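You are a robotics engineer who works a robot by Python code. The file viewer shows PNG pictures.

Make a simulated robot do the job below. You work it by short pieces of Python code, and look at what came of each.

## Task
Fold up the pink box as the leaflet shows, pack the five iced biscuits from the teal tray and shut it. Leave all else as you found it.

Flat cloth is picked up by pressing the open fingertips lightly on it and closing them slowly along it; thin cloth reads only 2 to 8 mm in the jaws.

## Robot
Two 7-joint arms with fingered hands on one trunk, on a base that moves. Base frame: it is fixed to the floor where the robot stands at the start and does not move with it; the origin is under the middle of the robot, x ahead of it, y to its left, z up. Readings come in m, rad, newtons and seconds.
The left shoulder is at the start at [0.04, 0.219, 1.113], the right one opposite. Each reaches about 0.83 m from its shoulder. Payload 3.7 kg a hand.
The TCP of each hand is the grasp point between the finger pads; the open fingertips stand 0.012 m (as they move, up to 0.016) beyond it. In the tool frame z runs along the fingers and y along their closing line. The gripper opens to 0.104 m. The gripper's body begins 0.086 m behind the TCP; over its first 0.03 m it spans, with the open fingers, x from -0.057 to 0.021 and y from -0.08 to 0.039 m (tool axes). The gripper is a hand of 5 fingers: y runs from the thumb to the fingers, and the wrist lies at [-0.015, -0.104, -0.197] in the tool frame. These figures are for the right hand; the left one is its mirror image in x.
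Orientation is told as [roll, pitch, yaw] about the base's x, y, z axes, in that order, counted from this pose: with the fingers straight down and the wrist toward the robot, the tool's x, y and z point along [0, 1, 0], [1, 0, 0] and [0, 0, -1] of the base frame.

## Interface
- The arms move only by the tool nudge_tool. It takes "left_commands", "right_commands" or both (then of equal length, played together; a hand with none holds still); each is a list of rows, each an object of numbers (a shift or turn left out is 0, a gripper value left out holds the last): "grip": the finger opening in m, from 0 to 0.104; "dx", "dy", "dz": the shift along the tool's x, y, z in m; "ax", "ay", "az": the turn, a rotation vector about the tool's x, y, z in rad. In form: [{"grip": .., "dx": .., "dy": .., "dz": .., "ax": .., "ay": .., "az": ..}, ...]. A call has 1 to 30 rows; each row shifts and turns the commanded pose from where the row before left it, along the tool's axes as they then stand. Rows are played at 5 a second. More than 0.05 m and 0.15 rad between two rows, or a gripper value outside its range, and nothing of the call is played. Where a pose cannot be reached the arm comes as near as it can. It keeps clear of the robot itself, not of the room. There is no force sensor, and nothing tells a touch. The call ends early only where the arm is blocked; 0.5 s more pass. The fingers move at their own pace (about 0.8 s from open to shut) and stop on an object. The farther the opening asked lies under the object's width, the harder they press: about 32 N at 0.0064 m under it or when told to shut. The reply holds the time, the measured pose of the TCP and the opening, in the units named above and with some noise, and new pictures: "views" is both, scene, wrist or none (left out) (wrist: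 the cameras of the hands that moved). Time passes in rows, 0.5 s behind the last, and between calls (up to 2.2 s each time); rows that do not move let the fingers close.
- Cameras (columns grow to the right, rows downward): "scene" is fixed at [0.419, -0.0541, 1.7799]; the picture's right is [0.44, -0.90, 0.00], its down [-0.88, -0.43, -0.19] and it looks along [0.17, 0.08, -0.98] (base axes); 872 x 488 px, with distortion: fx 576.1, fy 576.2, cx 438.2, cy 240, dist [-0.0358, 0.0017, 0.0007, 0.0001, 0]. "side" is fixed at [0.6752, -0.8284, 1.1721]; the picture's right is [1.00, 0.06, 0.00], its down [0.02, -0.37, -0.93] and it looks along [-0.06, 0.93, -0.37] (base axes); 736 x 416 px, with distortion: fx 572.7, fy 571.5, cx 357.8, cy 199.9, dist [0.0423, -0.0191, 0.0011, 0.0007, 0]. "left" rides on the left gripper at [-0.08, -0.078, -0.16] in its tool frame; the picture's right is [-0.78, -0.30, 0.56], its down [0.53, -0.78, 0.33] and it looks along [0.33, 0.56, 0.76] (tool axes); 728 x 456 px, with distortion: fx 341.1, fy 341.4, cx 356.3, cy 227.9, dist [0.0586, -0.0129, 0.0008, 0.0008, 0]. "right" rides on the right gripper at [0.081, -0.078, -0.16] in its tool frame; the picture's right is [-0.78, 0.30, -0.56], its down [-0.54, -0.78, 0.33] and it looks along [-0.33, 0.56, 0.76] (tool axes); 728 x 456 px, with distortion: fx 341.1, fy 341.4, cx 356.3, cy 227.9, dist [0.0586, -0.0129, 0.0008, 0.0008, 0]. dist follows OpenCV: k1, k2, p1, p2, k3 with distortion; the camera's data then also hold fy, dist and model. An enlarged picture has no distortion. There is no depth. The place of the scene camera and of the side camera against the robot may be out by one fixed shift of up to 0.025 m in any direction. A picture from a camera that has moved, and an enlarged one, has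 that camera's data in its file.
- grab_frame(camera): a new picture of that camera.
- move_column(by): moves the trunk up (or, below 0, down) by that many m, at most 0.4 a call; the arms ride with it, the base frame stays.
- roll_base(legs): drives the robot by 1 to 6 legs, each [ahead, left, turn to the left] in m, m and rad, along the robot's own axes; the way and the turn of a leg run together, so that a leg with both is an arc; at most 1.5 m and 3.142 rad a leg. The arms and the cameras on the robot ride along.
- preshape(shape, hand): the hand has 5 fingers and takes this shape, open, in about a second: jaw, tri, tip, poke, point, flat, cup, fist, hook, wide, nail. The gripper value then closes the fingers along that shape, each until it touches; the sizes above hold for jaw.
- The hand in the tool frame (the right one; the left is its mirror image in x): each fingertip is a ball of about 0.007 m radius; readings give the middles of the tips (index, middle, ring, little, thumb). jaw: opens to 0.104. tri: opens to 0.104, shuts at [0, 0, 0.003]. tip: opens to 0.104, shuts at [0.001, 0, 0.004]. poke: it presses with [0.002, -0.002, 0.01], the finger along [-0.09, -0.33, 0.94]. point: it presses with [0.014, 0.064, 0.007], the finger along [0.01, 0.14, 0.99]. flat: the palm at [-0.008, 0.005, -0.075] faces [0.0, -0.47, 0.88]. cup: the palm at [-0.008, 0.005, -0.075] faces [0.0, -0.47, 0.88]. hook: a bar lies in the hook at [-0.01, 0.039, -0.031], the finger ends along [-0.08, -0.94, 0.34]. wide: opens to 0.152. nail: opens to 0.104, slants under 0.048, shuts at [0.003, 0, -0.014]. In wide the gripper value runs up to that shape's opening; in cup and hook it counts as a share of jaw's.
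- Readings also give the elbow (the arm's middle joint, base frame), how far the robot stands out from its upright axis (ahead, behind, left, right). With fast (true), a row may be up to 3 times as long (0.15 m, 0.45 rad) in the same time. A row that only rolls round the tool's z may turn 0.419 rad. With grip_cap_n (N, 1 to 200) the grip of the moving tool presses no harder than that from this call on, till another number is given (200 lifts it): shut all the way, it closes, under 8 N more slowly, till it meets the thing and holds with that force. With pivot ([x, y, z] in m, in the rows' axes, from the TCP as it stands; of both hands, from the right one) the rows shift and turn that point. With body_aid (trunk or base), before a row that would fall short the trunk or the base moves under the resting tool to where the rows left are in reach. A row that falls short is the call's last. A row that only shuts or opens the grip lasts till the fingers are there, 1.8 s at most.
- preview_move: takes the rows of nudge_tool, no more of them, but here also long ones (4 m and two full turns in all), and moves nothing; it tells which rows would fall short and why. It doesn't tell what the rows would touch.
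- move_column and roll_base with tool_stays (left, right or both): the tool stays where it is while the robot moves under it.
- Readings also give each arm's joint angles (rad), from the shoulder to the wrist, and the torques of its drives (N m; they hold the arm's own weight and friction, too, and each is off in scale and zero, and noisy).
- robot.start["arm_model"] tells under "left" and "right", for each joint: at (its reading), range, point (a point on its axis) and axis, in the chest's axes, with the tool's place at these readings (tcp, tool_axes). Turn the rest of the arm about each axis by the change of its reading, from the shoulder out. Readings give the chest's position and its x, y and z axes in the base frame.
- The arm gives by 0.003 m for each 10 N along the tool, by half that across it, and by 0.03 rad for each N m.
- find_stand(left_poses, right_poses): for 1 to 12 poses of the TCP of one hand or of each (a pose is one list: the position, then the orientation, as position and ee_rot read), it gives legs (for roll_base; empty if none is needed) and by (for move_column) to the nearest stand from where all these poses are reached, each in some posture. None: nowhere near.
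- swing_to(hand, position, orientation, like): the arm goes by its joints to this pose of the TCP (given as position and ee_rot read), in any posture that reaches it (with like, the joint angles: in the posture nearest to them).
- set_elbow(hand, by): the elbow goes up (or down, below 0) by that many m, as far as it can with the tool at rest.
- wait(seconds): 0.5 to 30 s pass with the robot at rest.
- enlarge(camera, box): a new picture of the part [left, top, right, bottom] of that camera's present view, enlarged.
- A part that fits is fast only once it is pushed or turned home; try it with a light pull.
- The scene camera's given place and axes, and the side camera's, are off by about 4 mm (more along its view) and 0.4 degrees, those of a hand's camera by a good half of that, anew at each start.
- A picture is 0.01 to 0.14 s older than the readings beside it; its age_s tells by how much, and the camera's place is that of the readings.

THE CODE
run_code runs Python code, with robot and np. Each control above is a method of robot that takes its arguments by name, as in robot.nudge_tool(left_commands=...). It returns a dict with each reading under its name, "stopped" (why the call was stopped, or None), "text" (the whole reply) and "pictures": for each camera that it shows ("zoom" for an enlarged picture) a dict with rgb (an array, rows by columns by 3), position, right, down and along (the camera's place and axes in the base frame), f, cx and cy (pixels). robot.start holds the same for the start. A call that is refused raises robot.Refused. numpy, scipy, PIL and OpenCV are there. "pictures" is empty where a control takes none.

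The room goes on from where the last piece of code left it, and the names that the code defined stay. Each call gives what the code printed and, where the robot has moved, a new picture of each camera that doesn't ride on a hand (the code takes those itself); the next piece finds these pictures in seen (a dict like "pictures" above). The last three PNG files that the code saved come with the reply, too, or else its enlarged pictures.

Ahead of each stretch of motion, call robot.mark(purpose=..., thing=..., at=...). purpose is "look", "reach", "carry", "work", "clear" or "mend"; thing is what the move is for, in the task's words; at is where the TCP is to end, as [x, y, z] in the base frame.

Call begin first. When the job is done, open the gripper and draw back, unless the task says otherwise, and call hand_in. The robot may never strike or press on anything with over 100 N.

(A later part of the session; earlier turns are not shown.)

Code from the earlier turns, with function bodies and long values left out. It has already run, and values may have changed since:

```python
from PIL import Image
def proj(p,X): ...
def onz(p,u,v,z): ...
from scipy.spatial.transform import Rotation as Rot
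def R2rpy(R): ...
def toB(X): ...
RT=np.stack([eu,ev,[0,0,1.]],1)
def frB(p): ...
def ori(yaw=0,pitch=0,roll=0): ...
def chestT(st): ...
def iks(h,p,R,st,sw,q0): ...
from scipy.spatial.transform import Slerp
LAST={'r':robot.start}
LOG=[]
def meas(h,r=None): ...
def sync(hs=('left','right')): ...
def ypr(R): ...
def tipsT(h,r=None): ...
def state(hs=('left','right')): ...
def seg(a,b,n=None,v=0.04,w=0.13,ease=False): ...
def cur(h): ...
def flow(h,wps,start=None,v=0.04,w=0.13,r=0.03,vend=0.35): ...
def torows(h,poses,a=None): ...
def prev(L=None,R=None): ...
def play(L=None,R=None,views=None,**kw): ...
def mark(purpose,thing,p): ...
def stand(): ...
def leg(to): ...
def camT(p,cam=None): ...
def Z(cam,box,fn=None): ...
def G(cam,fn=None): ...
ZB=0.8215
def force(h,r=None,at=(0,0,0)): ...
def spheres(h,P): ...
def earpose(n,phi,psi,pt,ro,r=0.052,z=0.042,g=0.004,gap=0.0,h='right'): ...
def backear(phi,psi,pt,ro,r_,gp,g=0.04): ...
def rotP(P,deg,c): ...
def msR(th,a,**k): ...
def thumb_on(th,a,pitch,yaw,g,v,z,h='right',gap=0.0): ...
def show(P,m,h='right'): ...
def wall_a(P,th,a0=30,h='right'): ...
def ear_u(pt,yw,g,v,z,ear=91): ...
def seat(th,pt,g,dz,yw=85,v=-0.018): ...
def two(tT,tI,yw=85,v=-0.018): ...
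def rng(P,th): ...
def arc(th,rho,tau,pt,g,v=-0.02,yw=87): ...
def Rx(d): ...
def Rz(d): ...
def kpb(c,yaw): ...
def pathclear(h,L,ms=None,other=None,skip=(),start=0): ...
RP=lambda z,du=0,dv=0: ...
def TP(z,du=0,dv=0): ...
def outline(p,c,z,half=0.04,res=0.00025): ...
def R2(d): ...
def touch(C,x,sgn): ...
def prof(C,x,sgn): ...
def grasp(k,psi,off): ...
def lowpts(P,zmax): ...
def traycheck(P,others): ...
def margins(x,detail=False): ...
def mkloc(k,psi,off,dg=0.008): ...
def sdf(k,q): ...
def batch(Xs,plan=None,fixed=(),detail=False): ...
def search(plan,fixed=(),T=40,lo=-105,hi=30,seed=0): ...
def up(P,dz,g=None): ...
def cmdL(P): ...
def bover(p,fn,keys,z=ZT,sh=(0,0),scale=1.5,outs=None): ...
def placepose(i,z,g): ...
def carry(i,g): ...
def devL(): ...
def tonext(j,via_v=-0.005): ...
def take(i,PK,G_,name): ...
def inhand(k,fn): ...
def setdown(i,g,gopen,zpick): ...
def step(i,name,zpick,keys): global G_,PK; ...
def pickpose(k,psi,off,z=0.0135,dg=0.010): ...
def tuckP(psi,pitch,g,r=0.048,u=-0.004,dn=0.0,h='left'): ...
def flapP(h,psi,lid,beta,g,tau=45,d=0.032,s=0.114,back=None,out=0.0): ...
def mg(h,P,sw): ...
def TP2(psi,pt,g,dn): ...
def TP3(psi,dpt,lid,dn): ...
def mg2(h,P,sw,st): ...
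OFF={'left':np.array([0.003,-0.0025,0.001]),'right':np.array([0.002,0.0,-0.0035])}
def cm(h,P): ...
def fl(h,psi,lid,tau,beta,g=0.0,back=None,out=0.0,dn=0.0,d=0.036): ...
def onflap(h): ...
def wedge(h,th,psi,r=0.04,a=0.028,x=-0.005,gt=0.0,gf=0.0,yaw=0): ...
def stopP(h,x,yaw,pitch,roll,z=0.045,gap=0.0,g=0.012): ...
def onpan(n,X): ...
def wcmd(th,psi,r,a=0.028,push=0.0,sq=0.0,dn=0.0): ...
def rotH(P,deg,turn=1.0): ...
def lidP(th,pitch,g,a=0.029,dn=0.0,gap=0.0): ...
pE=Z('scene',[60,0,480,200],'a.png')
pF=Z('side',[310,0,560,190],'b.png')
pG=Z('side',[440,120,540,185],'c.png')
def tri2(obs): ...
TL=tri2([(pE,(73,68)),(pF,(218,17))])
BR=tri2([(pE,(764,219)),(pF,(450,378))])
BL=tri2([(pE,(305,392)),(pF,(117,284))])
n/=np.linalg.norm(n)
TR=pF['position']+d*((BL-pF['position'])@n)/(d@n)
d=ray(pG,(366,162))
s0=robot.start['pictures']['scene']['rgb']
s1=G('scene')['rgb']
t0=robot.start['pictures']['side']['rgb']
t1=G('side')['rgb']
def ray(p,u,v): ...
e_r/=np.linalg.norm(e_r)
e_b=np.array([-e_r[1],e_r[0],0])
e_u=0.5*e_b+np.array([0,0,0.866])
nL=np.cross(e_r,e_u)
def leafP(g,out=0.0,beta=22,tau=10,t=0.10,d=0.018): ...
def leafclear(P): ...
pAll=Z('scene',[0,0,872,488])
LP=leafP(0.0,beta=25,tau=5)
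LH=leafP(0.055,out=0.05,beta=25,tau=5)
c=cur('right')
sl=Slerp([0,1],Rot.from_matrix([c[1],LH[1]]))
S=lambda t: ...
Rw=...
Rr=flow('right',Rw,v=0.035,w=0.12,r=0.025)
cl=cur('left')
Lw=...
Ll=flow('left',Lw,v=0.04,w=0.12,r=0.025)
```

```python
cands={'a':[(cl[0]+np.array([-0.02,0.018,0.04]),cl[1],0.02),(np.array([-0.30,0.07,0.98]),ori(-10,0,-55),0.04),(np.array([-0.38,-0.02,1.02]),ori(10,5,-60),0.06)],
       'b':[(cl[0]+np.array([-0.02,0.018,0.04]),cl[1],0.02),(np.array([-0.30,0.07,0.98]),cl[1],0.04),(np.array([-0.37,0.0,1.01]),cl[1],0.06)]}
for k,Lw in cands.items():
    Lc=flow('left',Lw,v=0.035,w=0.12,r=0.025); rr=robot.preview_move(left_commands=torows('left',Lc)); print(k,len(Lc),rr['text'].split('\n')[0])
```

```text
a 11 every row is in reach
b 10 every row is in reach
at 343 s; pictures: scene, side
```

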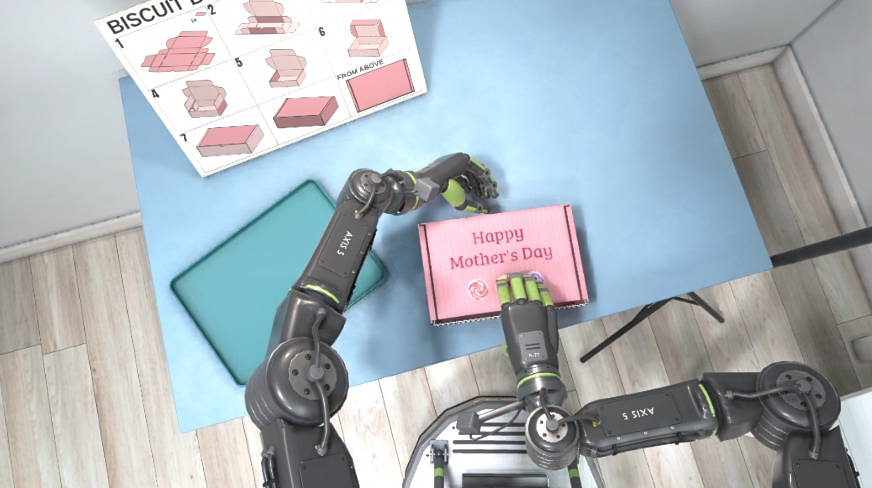

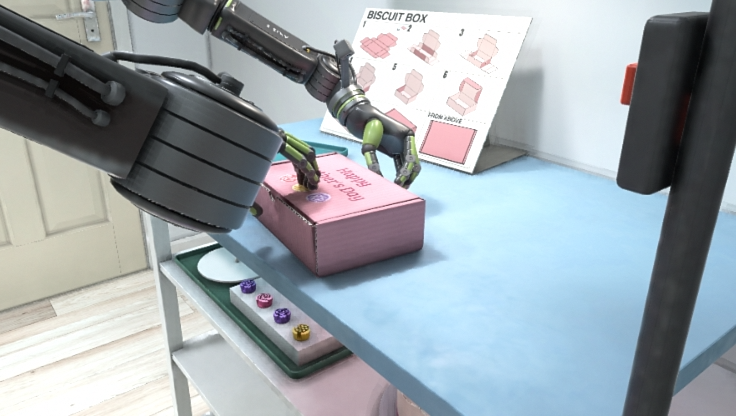

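```python
c=cur('right'); cl=cur('left')
Rr=flow('right',[(c[0]+np.array([0,0,0.008]),c[1],0.06),(c[0]+np.array([0,0,0.06]),c[1],0.06)],v=0.022,w=0.1)
Ll=flow('left',[(cl[0]+np.array([-0.02,0.018,0.04]),cl[1],0.02),(np.array([-0.24,0.08,0.945]),cl[1],0.03)],v=0.03,w=0.1)
print(len(Rr),len(Ll))
rr=prev(Ll,Rr)
if 'every row' in rr['text']:
    mark('clear','pink box',Rr[-1][0])
    r=play(Ll,Rr,views='wrist')
    state()
    pS=Z('scene',[340,100,720,360],'a.png'); pD=Z('side',[220,100,480,290],'b.png')
    pl=camT(r['pictures']['left'],'left'); pr=camT(r['pictures']['right'],'right')
    Image.fromarray(np.vstack([pl['rgb'],pr['rgb']])).save('c.png')
```

```text
4 5
every row is in reach
left fingertips at the last pose, as now bent (base frame): [[0.628, 0.028, 0.947], [0.625, 0.038, 0.934], [0.624, 0.052, 0.925], [0.623, 0.071, 0.92], [0.6, 0.03, 0.947]]
right fingertips at the last pose, as now bent (base frame): [[0.538, -0.097, 0.956], [0.548, -0.11, 0.956], [0.555, -0.126, 0.96], [0.561, -0.14, 0.971], [0.483, -0.139, 0.926]]
t 345.1 stopped None base [-0.2505 -0.5479] hd -15.6 chest z 1.2117
left p [-0.2396  0.0759  0.9464] ypr [-27.4 -10.1 -50. ] dev mm [ 0.4 -4.1  1.4] deg 0.29 grip 0.03 jaw
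   q [1.604, 0.592, -2.243, 0.958, 0.049, 0.799, 2.637] tq [17.17, -0.42, 3.92, -1.76, 0.74, 0.24, -0.07] elb [-0.5358 -0.1458  1.2074]
   tips [[-5.1, 21.4, 4.9], [10.8, 21.3, 4.0], [26.5, 21.9, 0.5], [43.1, 24.3, -12.2], [0.1, -22.9, 2.8]]
right p [-0.1924 -0.1027  0.9454] ypr [-8.2 23.7  0. ] dev mm [ 0.6 -0.7 -1.4] deg 0.36 grip 0.0596 jaw
   q [1.127, 0.208, -1.621, 2.023, 0.052, -1.698, 1.571] tq [12.75, -1.9, 5.82, 2.76, -1.04, 0.02, 0.04] elb [ 0.0892 -0.3061  1.0745]
   tips [[5.3, 36.9, 4.0], [-10.8, 36.8, 3.8], [-27.4, 37.6, 0.6], [-42.6, 40.1, -11.8], [-0.7, -37.8, 3.2]]
at 345 s; pictures: scene, side, a.png, b.png, c.png
```

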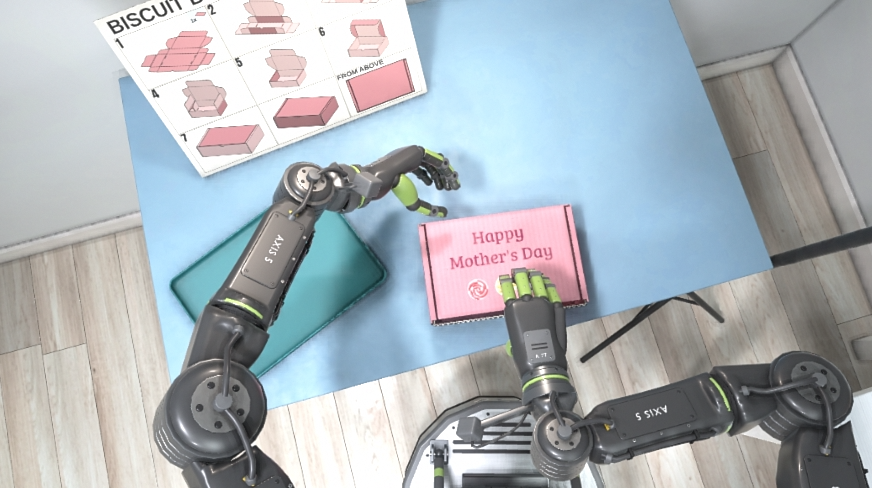

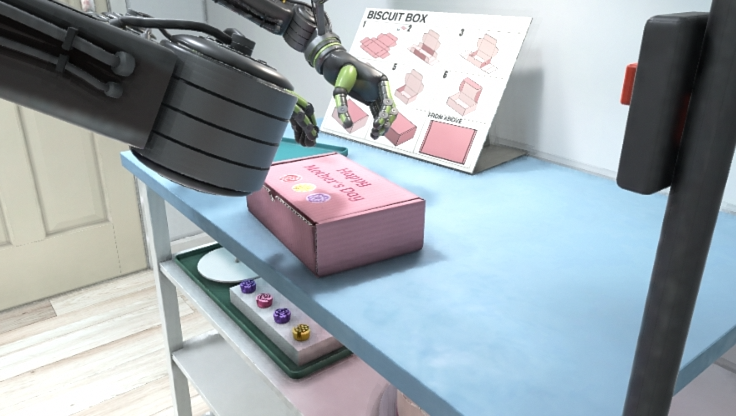

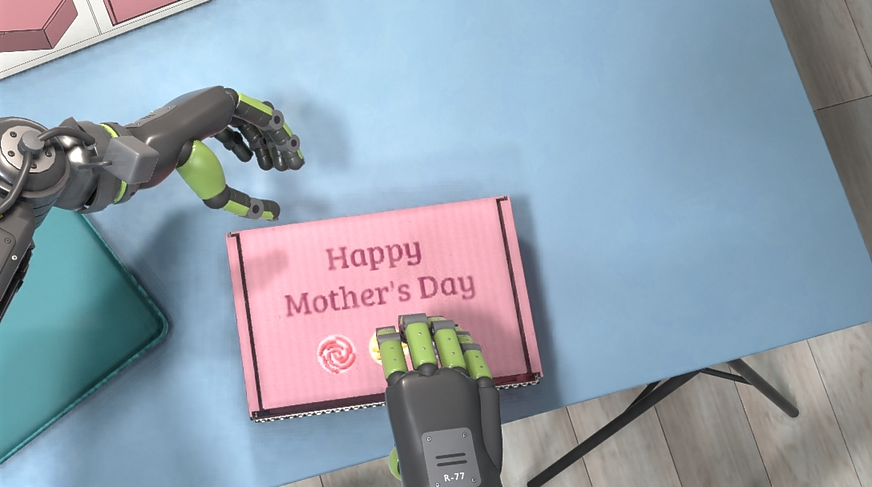

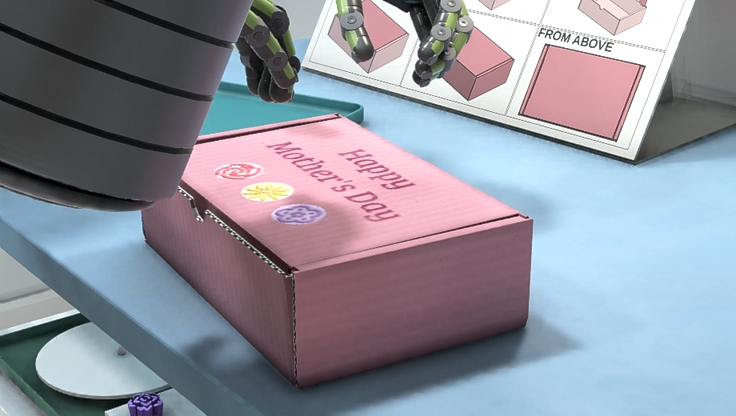

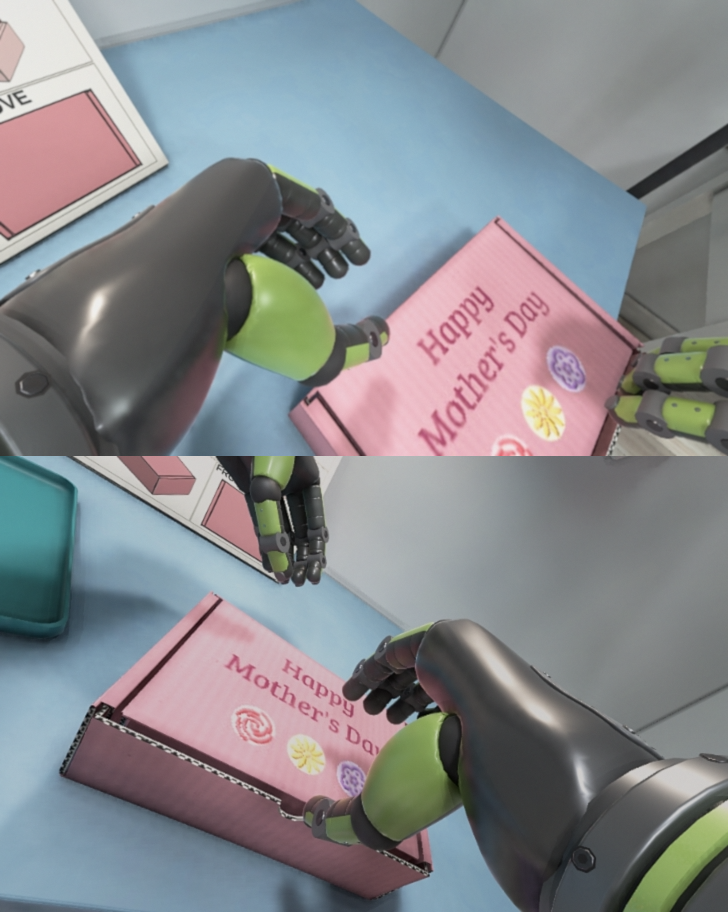

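```python
c=cur('right'); sl=Slerp([0,1],Rot.from_matrix([c[1],LH[1]])); S=lambda t: sl(t).as_matrix()
Rr=flow('right',[(np.array([-0.178,0.0,0.985]),S(0.38),0.055),(np.array([-0.15,0.15,0.98]),S(0.8),0.055)],v=0.04,w=0.13,r=0.025)
Ll=flow('left',[(np.array([-0.31,0.06,0.99]),ori(-10,0,-55),0.05),(np.array([-0.38,-0.02,1.02]),ori(10,5,-60),0.07)],v=0.035,w=0.12,r=0.025)
print(len(Rr),len(Ll)); pathclear('right',Rr,other=Ll)
rr=prev(Ll,Rr)
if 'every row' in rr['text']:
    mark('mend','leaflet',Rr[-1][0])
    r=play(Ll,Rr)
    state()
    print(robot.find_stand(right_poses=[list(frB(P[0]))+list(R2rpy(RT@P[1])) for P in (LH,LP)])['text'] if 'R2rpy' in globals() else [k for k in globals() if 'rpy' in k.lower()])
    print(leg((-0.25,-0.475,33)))
```

```text
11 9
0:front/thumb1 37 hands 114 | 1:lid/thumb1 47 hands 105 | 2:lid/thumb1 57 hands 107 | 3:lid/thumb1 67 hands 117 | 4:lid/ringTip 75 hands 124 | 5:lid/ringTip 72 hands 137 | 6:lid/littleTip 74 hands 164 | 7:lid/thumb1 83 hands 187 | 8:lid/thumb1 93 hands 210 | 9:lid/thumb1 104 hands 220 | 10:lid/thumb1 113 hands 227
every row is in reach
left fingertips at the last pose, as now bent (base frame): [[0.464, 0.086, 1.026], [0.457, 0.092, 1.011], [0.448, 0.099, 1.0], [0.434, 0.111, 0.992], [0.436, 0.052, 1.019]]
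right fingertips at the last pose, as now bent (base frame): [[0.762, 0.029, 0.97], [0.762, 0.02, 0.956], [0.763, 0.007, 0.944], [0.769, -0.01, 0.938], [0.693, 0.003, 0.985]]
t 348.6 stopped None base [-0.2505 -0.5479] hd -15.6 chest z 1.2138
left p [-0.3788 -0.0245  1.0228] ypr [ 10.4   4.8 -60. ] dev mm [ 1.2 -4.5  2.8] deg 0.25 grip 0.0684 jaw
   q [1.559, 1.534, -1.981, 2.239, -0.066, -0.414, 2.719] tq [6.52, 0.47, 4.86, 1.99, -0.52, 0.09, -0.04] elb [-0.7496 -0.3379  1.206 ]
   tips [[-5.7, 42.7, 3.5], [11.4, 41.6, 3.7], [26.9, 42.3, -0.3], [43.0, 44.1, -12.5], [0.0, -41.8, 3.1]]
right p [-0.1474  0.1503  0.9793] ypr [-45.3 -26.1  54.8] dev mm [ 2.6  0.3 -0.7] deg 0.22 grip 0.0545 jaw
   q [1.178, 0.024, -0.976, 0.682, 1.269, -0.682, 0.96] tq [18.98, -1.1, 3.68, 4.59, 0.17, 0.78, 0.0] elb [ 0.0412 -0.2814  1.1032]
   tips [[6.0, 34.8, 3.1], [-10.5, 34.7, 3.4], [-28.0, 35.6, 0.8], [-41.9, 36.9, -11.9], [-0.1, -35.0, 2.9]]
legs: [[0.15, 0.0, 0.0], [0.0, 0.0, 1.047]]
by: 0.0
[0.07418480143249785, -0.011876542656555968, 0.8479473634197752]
at 349 s; pictures: scene, side
```

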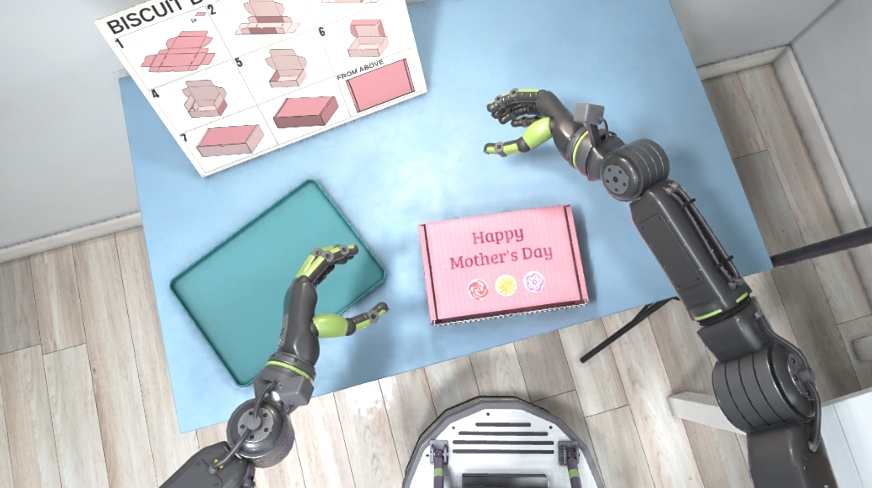

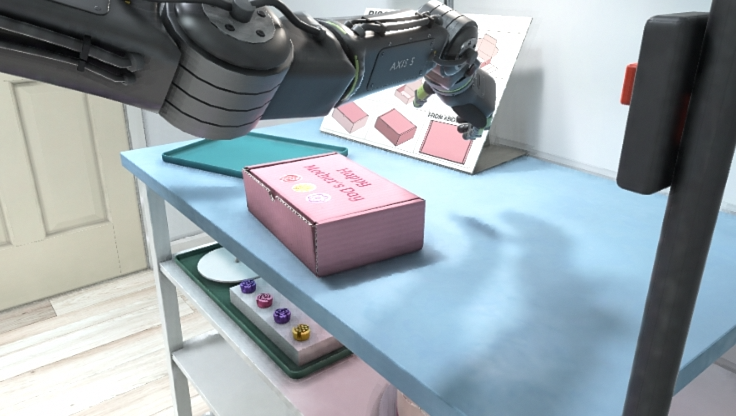

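```python
mark('mend','leaflet',meas('right')[0])
r=robot.roll_base(legs=[leg((-0.25,-0.475,33))],tool_stays='right'); LAST['r']=r; LOG.append(r); print(r['stopped'],r['text'][:200]); sync(); state()
pr=G('right','c.png')
```

```text
None time_s: 356.1
left_position: [0.0638, 0.201, 1.022]
left_ee_rot: [-1.046, -0.042, 1.823]
left_grip_width: 0.0684
left_shape: jaw
left_fingertips: [[-0.0057, 0.0427, 0.0035], [0.0114, 0.0416, 0.0037], 
t 356.1 stopped None base [-0.2502 -0.4773] hd 33.3 chest z 1.2102
left p [-0.7277 -0.2277  1.022 ] ypr [ 59.2   4.8 -59.8] dev mm [0. 0. 0.] deg 0.00 grip 0.0684 jaw
   q [1.564, 1.534, -1.979, 2.236, -0.047, -0.41, 2.705] tq [6.6, 0.25, 4.9, 2.02, -0.52, 0.11, -0.06] elb [-0.7406 -0.7107  1.2053]
   tips [[-5.7, 42.7, 3.5], [11.4, 41.6, 3.7], [26.9, 42.3, -0.3], [43.0, 44.1, -12.5], [0.0, -41.8, 3.1]]
right p [-0.148   0.1484  0.9784] ypr [-45.6 -26.5  54.8] dev mm [0. 0. 0.] deg 0.00 grip 0.0545 jaw
   q [0.349, 1.728, -0.883, 2.023, 0.185, -0.354, 2.951] tq [6.23, 11.62, 5.95, 0.39, -0.34, -0.02, 0.04] elb [ 0.1765 -0.1501  1.2501]
   tips [[6.0, 34.8, 3.1], [-10.5, 34.7, 3.4], [-28.0, 35.6, 0.8], [-41.9, 36.9, -11.9], [-0.1, -35.0, 2.9]]
at 356 s; pictures: scene, side, c.png
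```

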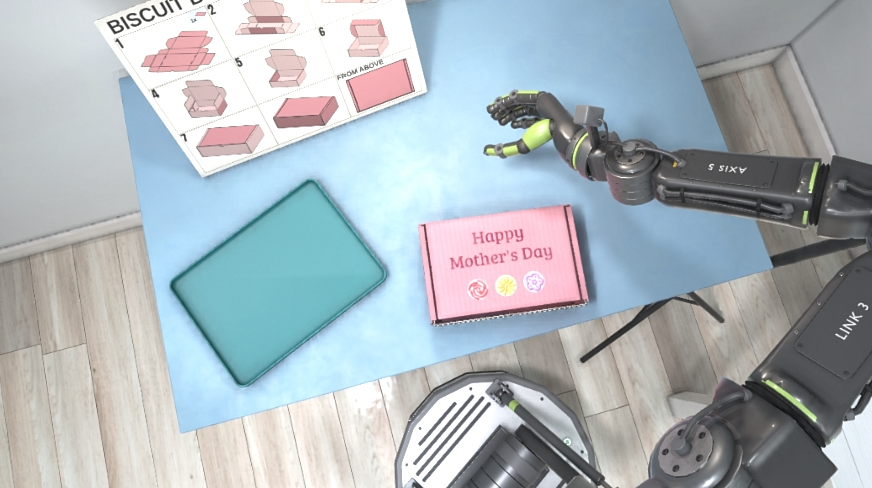

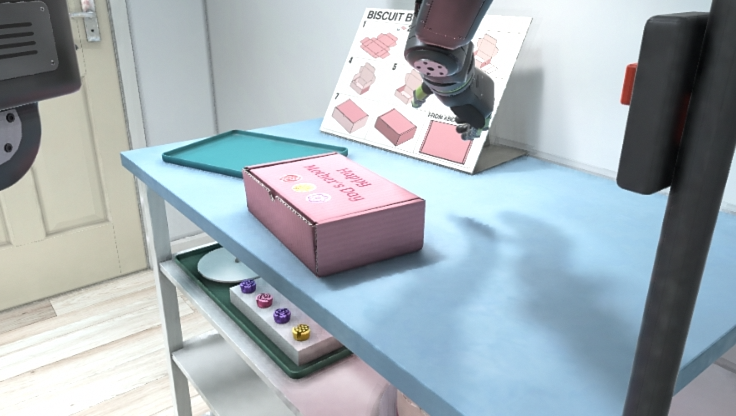

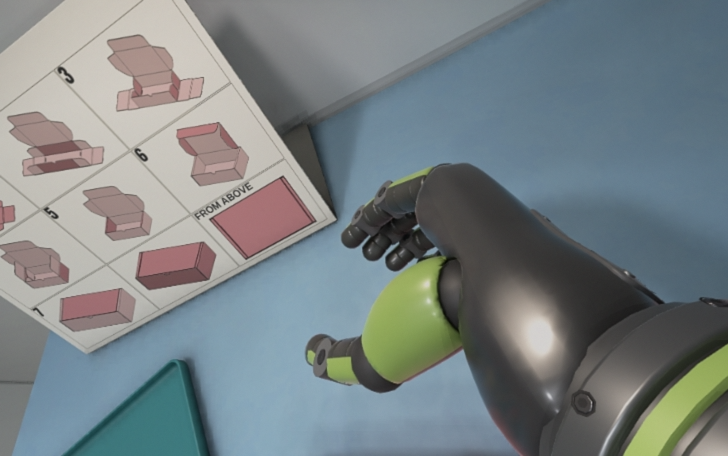

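```python
print('BR proj',proj(pr,BR),'seen (336,219);  BL',proj(pr,BL),'seen (88,352)'); print(np.round(onz(pr,336,219,0.828),3))
OFF['right']=np.array([0.002,0.0,-0.002])
c=cur('right'); LP=leafP(0.045,beta=25,tau=5); LH=leafP(0.055,out=0.048,beta=25,tau=5)
Rr=flow('right',[(np.array([-0.158,0.29,0.94]),LH[1],0.055),cm('right',LH),cm('right',LP)],v=0.035,w=0.12,r=0.018)
for P in Rr[-8:]: print(np.round(P[0],3),leafclear(P))
print(len(Rr))
p0=robot.start['pictures']['scene']
BR0=np.array([-0.200,0.249,0.828]); BL0=np.array([-0.617,0.247,0.829])
# first place, from the first scene picture against the present one (same pixels, same camera)
pN=G('scene')
for nm,a,b in (('BR',(60+761/2,235/2),(60+733/2,(623-440)/2)),('BL',(60+297/2,358/2),(60+288/2,(794-440)/2))):
    print(nm,np.round(onz(pN,*a,0.828),3),np.round(onz(pN,*b,0.828),3))
rr=prev(None,Rr)
```

```text
BR proj [[335.4578 221.1243]] seen (336,219);  BL [[ 86.2603 356.5018]] seen (88,352)
[-0.211  0.305  0.828]
[-0.152  0.202  0.964] board indexTip 134, plate littleTip 89
[-0.154  0.235  0.955] board indexTip 105, plate littleTip 77
[-0.156  0.268  0.946] board indexTip 80, plate littleTip 66
[-0.163  0.3    0.936] board indexTip 59, plate littleTip 55
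[-0.176  0.33   0.926] board indexTip 43, plate littleTip 45
[-0.197  0.353  0.918] board thumb1 25, plate littleTip 37
[-0.221  0.352  0.917] board indexTip 20, plate little1 37
[-0.235  0.35   0.917] board littleTip 16, plate little1 38
9
BR [-0.203  0.248  0.828] [-0.214  0.302  0.828]
BL [-0.614  0.244  0.828] [-0.621  0.25   0.828]
every row is in reach
right fingertips at the last pose, as now bent (base frame): [[0.851, 0.228, 0.907], [0.848, 0.221, 0.891], [0.845, 0.211, 0.877], [0.848, 0.195, 0.868], [0.791, 0.203, 0.931]]
at 356 s; pictures: scene, side
```

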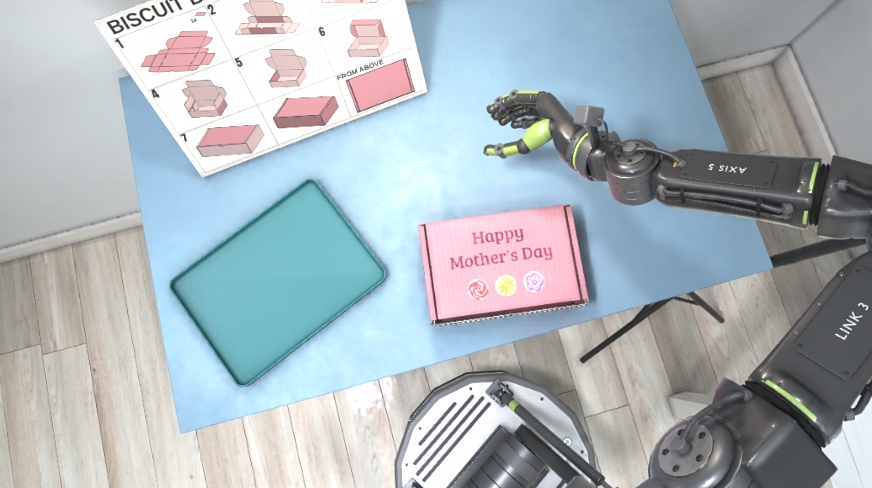

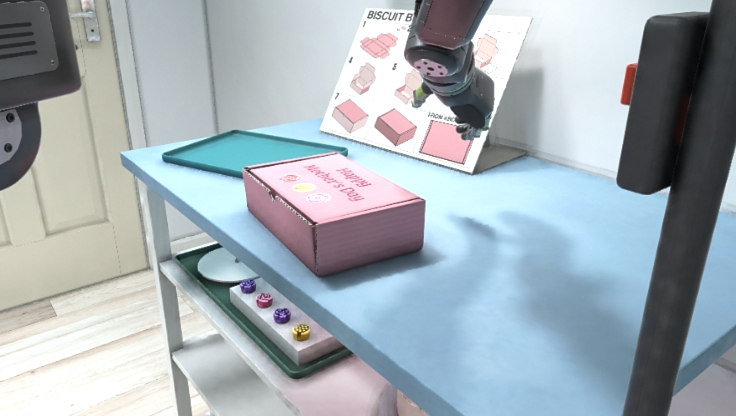

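```python
mark('mend','leaflet',LP[0])
r=play(None,Rr,views='wrist',grip_cap_n=12)
state(); print(force('right'))
pr=camT(r['pictures']['right'],'right'); Image.fromarray(pr['rgb']).save('c.png'); Z('side',[400,40,560,190],'b.png')
T=tipsT('right'); print(np.round(np.stack([(T-BR)@e_r,(T-BR)@e_u,(T-BR)@nL],1)*1e3))
```

```text
t 358.5 stopped None base [-0.2502 -0.4773] hd 33.3 chest z 1.2109
left p [-0.728  -0.2274  1.0218] ypr [ 59.2   4.8 -59.8] dev mm [-0.4  0.3 -0.2] deg 0.00 grip 0.0684 jaw
   q [1.564, 1.536, -1.979, 2.238, -0.049, -0.41, 2.705] tq [6.38, 0.01, 4.74, 1.81, -0.52, 0.14, -0.06] elb [-0.7378 -0.7124  1.2036]
   tips [[-5.7, 42.7, 3.5], [11.4, 41.6, 3.7], [26.9, 42.3, -0.3], [43.0, 44.1, -12.5], [0.0, -41.8, 3.1]]
right p [-0.2344  0.3502  0.9155] ypr [-72.6 -55.9  59.7] dev mm [ 0.9  0.4 -1.6] deg 0.28 grip 0.0444 jaw
   q [0.806, 0.866, -0.787, 0.834, 1.812, -0.391, 0.972] tq [14.08, 7.8, 4.73, 3.12, 0.16, 0.75, 0.02] elb [ 0.015  -0.0593  1.071 ]
   tips [[5.0, 28.3, 4.5], [-10.7, 31.6, 3.0], [-27.1, 29.2, 1.2], [-42.9, 32.2, -10.9], [0.5, -27.1, 1.8]]
[ 0.6 -1.2  0.7]
[[ -8. 107. -28.]
 [ -4.  91. -30.]
 [ -2.  75. -27.]
 [ 11.  60. -25.]
 [-29. 100.  23.]]
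at 359 s; pictures: scene, side, c.png, b.png
```

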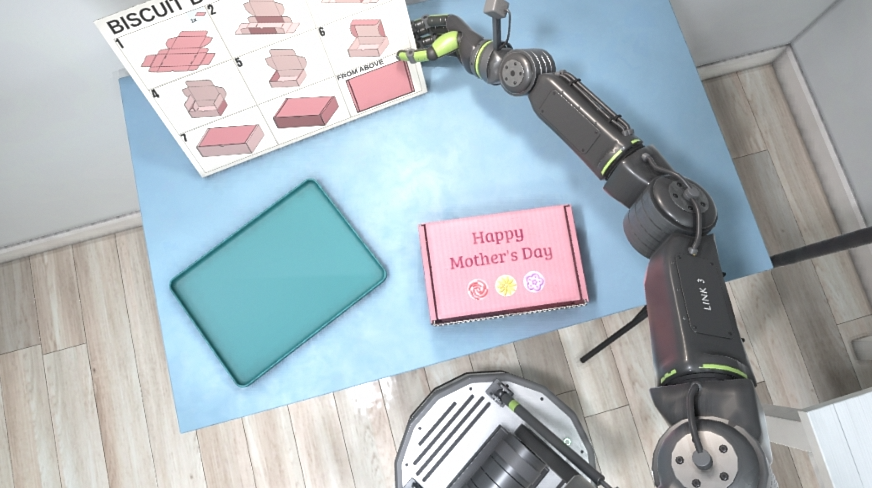

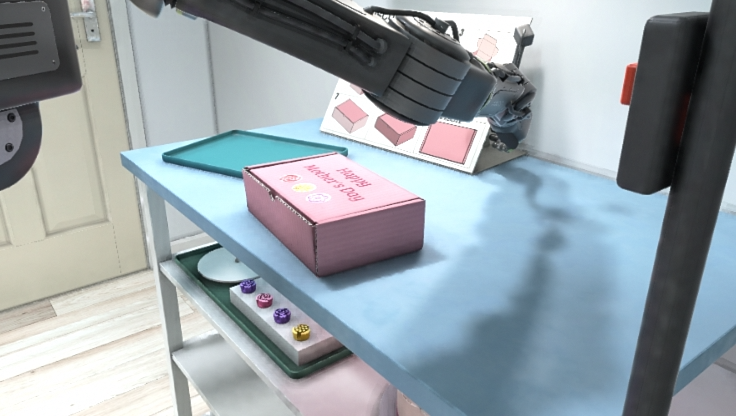

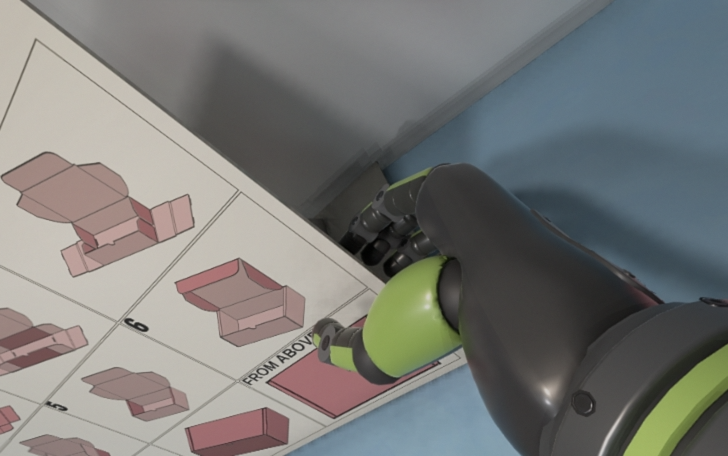

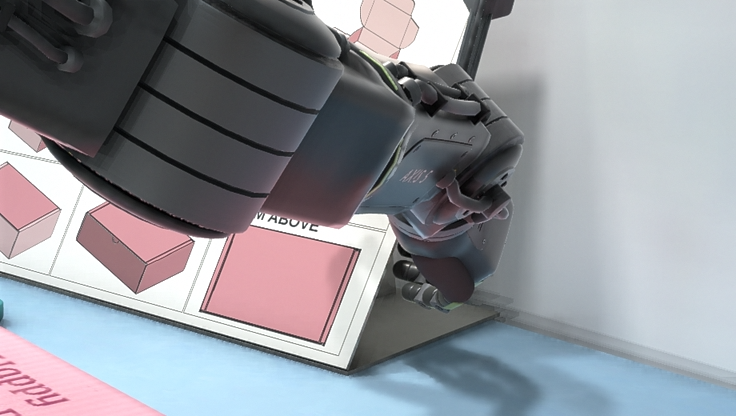

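```python
c=cur('right'); Q=Rot.from_euler('z',-6.7,degrees=True).as_matrix()
P1=(c[0],c[1],0.0); P2=(c[0]+np.array([0.018,-0.054,0.0]),Q@c[1],0.0)
Rr=[P1]+seg(P1,P2,n=8,ease=True)
rr=prev(None,Rr)
if 'every row' in rr['text']:
    mark('mend','leaflet',P2[0])
    r=play(None,Rr,views='wrist',grip_cap_n=12)
    state(); print(force('right'))
    pr=camT(r['pictures']['right'],'right'); Image.fromarray(pr['rgb']).save('c.png'); Z('side',[400,40,560,190],'b.png')
    s1=G('scene')['rgb']; Image.fromarray(np.vstack([s0[0:220,60:500],s1[0:220,60:500]])).resize((880,880),Image.BICUBIC).save('a.png')
```

```text
every row is in reach
right fingertips at the last pose, as now bent (base frame): [[0.819, 0.174, 0.909], [0.816, 0.167, 0.893], [0.811, 0.159, 0.88], [0.813, 0.142, 0.869], [0.769, 0.158, 0.927]]
t 363.4 stopped None base [-0.2502 -0.4773] hd 33.3 chest z 1.2095
left p [-0.7276 -0.2274  1.0219] ypr [ 59.2   4.8 -59.8] dev mm [ 0.   0.4 -0.1] deg 0.00 grip 0.0684 jaw
   q [1.566, 1.536, -1.977, 2.238, -0.042, -0.41, 2.7] tq [6.56, 0.35, 4.93, 1.81, -0.55, 0.11, -0.07] elb [-0.7387 -0.7086  1.205 ]
   tips [[-5.7, 42.7, 3.5], [11.4, 41.6, 3.7], [26.9, 42.3, -0.3], [43.0, 44.1, -12.5], [0.0, -41.8, 3.1]]
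right p [-0.2176  0.2961  0.9165] ypr [-79.3 -56.3  59.7] dev mm [-0.3  0.3 -0.6] deg 0.35 grip 0.0004 jaw
   q [0.611, 1.084, -0.846, 1.306, 0.806, -0.26, 2.224] tq [12.68, 9.04, 6.8, 1.87, -0.1, 1.05, 0.04] elb [ 0.0808 -0.088   1.0851]
   tips [[4.3, 2.5, 3.5], [-9.9, 4.1, 3.3], [-27.6, 5.5, -0.6], [-43.1, 7.5, -12.5], [0.0, -12.0, 1.3]]
[ 2.8 -5.   1. ]
at 363 s; pictures: scene, side, c.png, b.png, a.png
```

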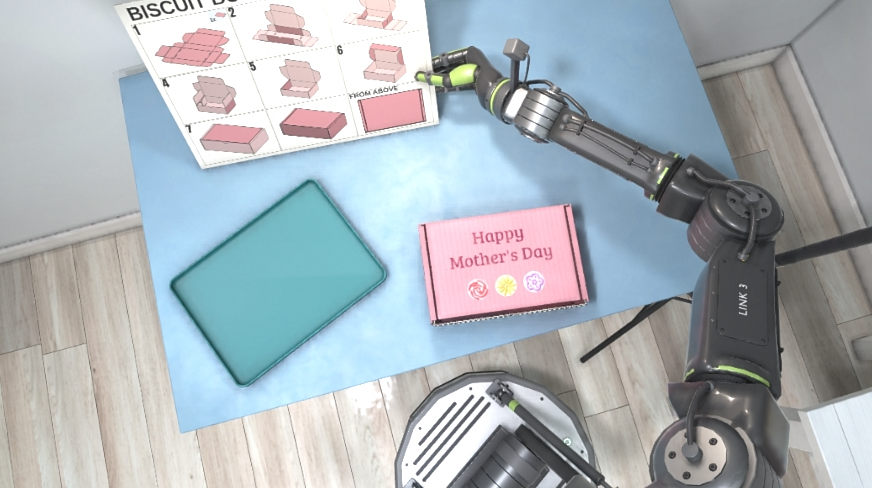

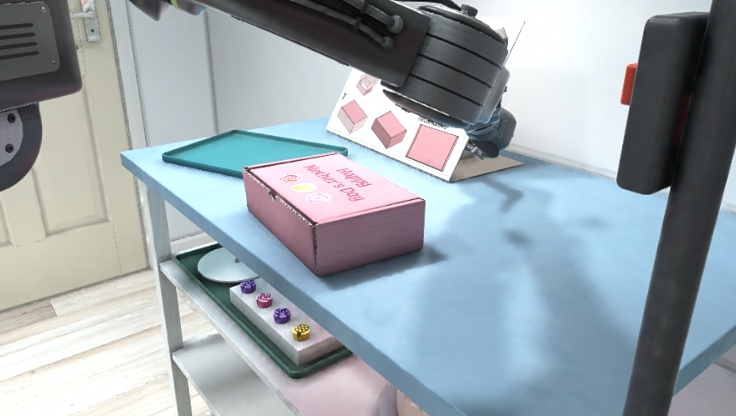

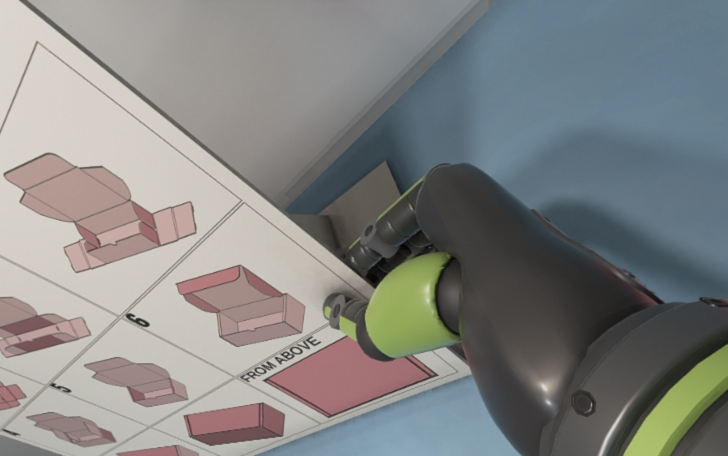

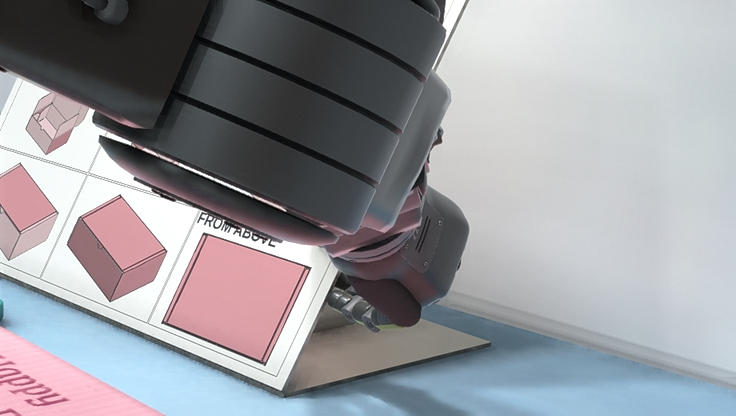

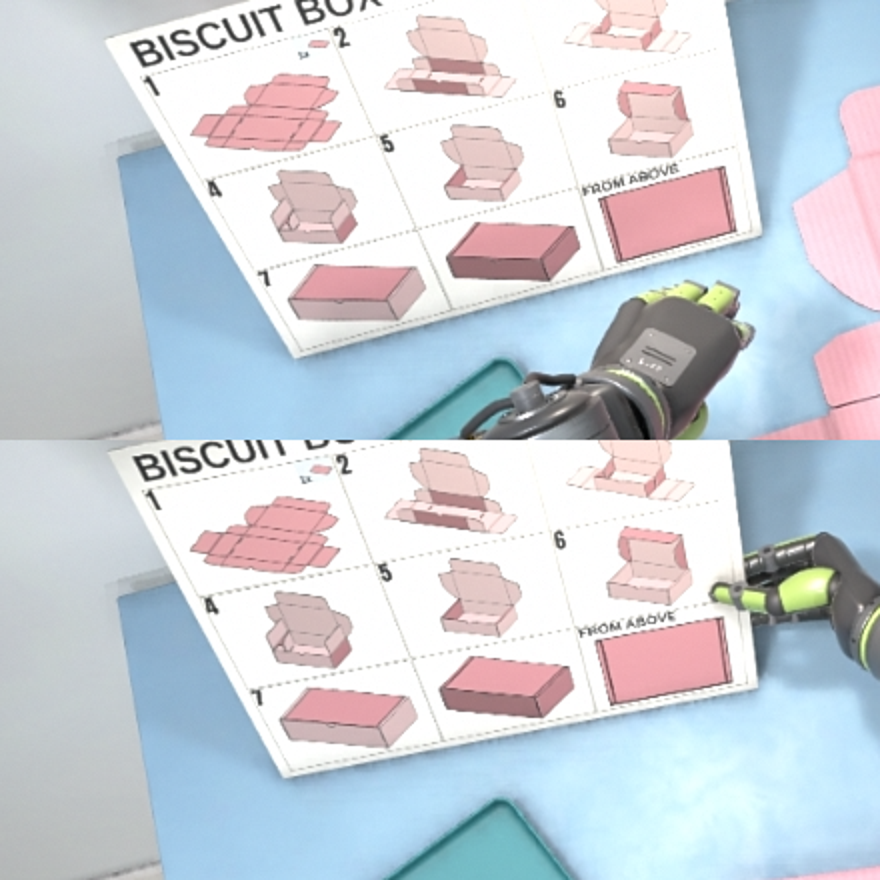

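```python
pN=G('scene'); BRn=onz(pN,60+757/2,(688-440)/2,0.828); BLn=onz(pN,60+284/2,(777-440)/2,0.828); print(np.round(BRn,3),np.round(BLn,3))
BR,BL=BRn+np.array([0.002,0,0]),BLn
e_r=(BR-BL); e_r[2]=0; e_r/=np.linalg.norm(e_r); e_b=np.array([-e_r[1],e_r[0],0]); e_u=0.5*e_b+np.array([0,0,0.866]); nL=np.cross(e_r,e_u)
c=cur('right')
r0=[(c[0],c[1],0.015),(c[0]+0.002*e_r,c[1],0.04)]
Rr=r0+flow('right',[(c[0]+0.05*e_r+np.array([0,0,0.004]),c[1],0.07),(np.array([-0.125,0.285,1.0]),c[1],0.09)],start=r0[-1],v=0.025,w=0.1,r=0.02)
for P in Rr: print(np.round(P[0],3),leafclear(P))
for sw in (30,55,80):
    q,e,pts=iks('right',Rr[-1][0],Rr[-1][1],stand(),np.radians(sw),np.array(LAST['r']['right_joint angles'])); print(sw,round(e,4),np.round(pts[3],3),np.round(q,2))
rr=prev(None,Rr)
```

```text
[-0.209  0.238  0.828] [-0.621  0.266  0.828]
[-0.217  0.296  0.917] board thumb1 0, plate little1 43
[-0.215  0.296  0.917] board thumb1 12, plate little1 39
[-0.2    0.295  0.918] board thumb1 17, plate littleTip 38
[-0.177  0.293  0.922] board thumb1 26, plate littleTip 38
[-0.159  0.291  0.936] board thumb1 44, plate littleTip 51
[-0.148  0.289  0.957] board thumb1 62, plate littleTip 71
[-0.137  0.287  0.977] board indexTip 75, plate littleTip 90
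[-0.13   0.286  0.991] board indexTip 82, plate littleTip 103
[-0.125  0.285  1.   ] board indexTip 87, plate littleTip 111
30 0.0 [ 0.047 -0.144  0.988] [ 0.26  0.71  0.4   1.45  0.98 -0.98  1.32]
55 0.0 [ 0.108 -0.143  1.041] [ 0.14  0.98  0.15  1.45  1.17 -0.71  1.51]
80 0.0 [ 0.142 -0.131  1.113] [ 0.16  1.26 -0.21  1.45  1.34 -0.43  1.68]
every row is in reach
right fingertips at the last pose, as now bent (base frame): [[0.848, 0.092, 1.002], [0.845, 0.085, 0.988], [0.842, 0.075, 0.973], [0.842, 0.059, 0.963], [0.835, 0.085, 1.004]]
at 363 s; pictures: scene, side
```

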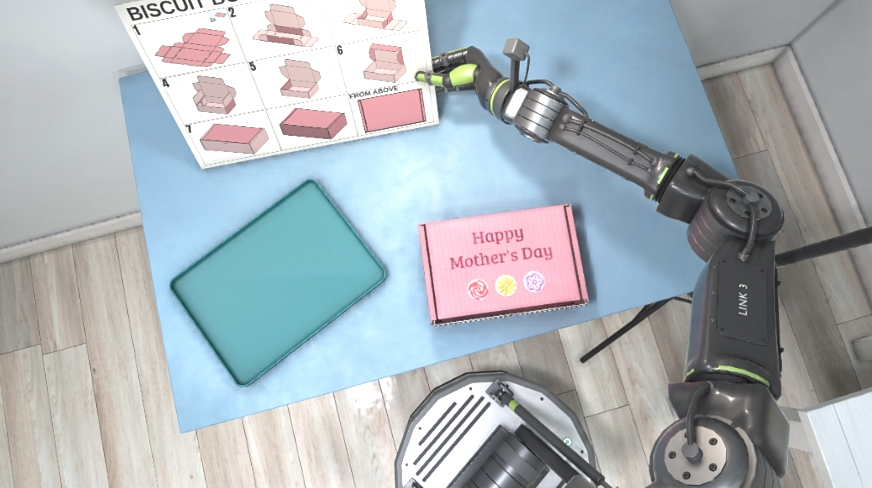

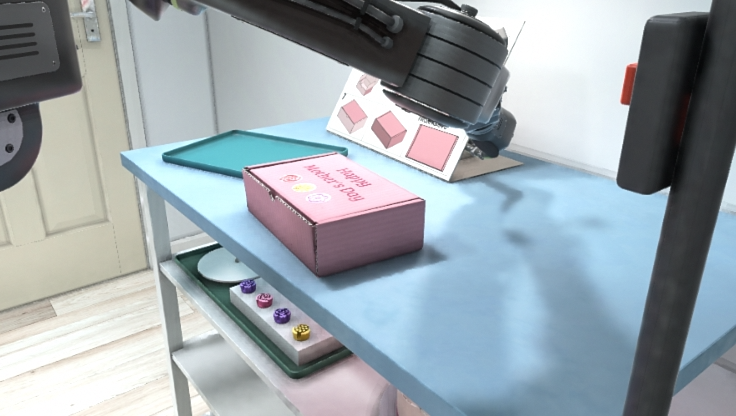

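```python
mark('clear','leaflet',Rr[-1][0])
r=play(None,Rr)
state()
pS=Z('scene',[390,170,630,350],'a.png'); pD=Z('side',[225,135,450,290],'b.png')
s1=G('scene')['rgb']; t1=G('side')['rgb']
A=np.vstack([s0,s1]); B=np.vstack([np.pad(t0,((0,72),(0,0),(0,0))),np.pad(t1,((0,72),(0,0),(0,0)))])
Image.fromarray(np.hstack([A,B])).save('c.png')
```

```text
t 366.3 stopped None base [-0.2502 -0.4773] hd 33.3 chest z 1.2096
left p [-0.7275 -0.2272  1.0219] ypr [ 59.3   4.7 -59.8] dev mm [ 0.2  0.5 -0.1] deg 0.10 grip 0.0684 jaw
   q [1.566, 1.534, -1.979, 2.236, -0.042, -0.41, 2.7] tq [6.75, 0.77, 4.87, 2.03, -0.51, 0.06, -0.06] elb [-0.7387 -0.7086  1.205 ]
   tips [[-5.7, 42.7, 3.5], [11.4, 41.6, 3.7], [26.9, 42.3, -0.3], [43.0, 44.1, -12.5], [0.0, -41.8, 3.1]]
right p [-0.1258  0.2866  0.9999] ypr [-79.3 -55.9  59.5] dev mm [-0.8  1.6 -0.1] deg 0.30 grip 0.0902 jaw
   q [0.77, 1.443, -1.066, 1.461, 1.445, -0.197, 1.827] tq [8.73, 9.91, 7.13, 0.55, -0.1, 0.96, 0.03] elb [ 0.1468 -0.115   1.1767]
   tips [[6.3, 51.6, 3.9], [-11.4, 51.9, 2.4], [-28.3, 52.9, 0.8], [-43.2, 51.0, -16.6], [-0.4, -53.2, 3.4]]
at 366 s; pictures: scene, side, a.png, b.png, c.png
```

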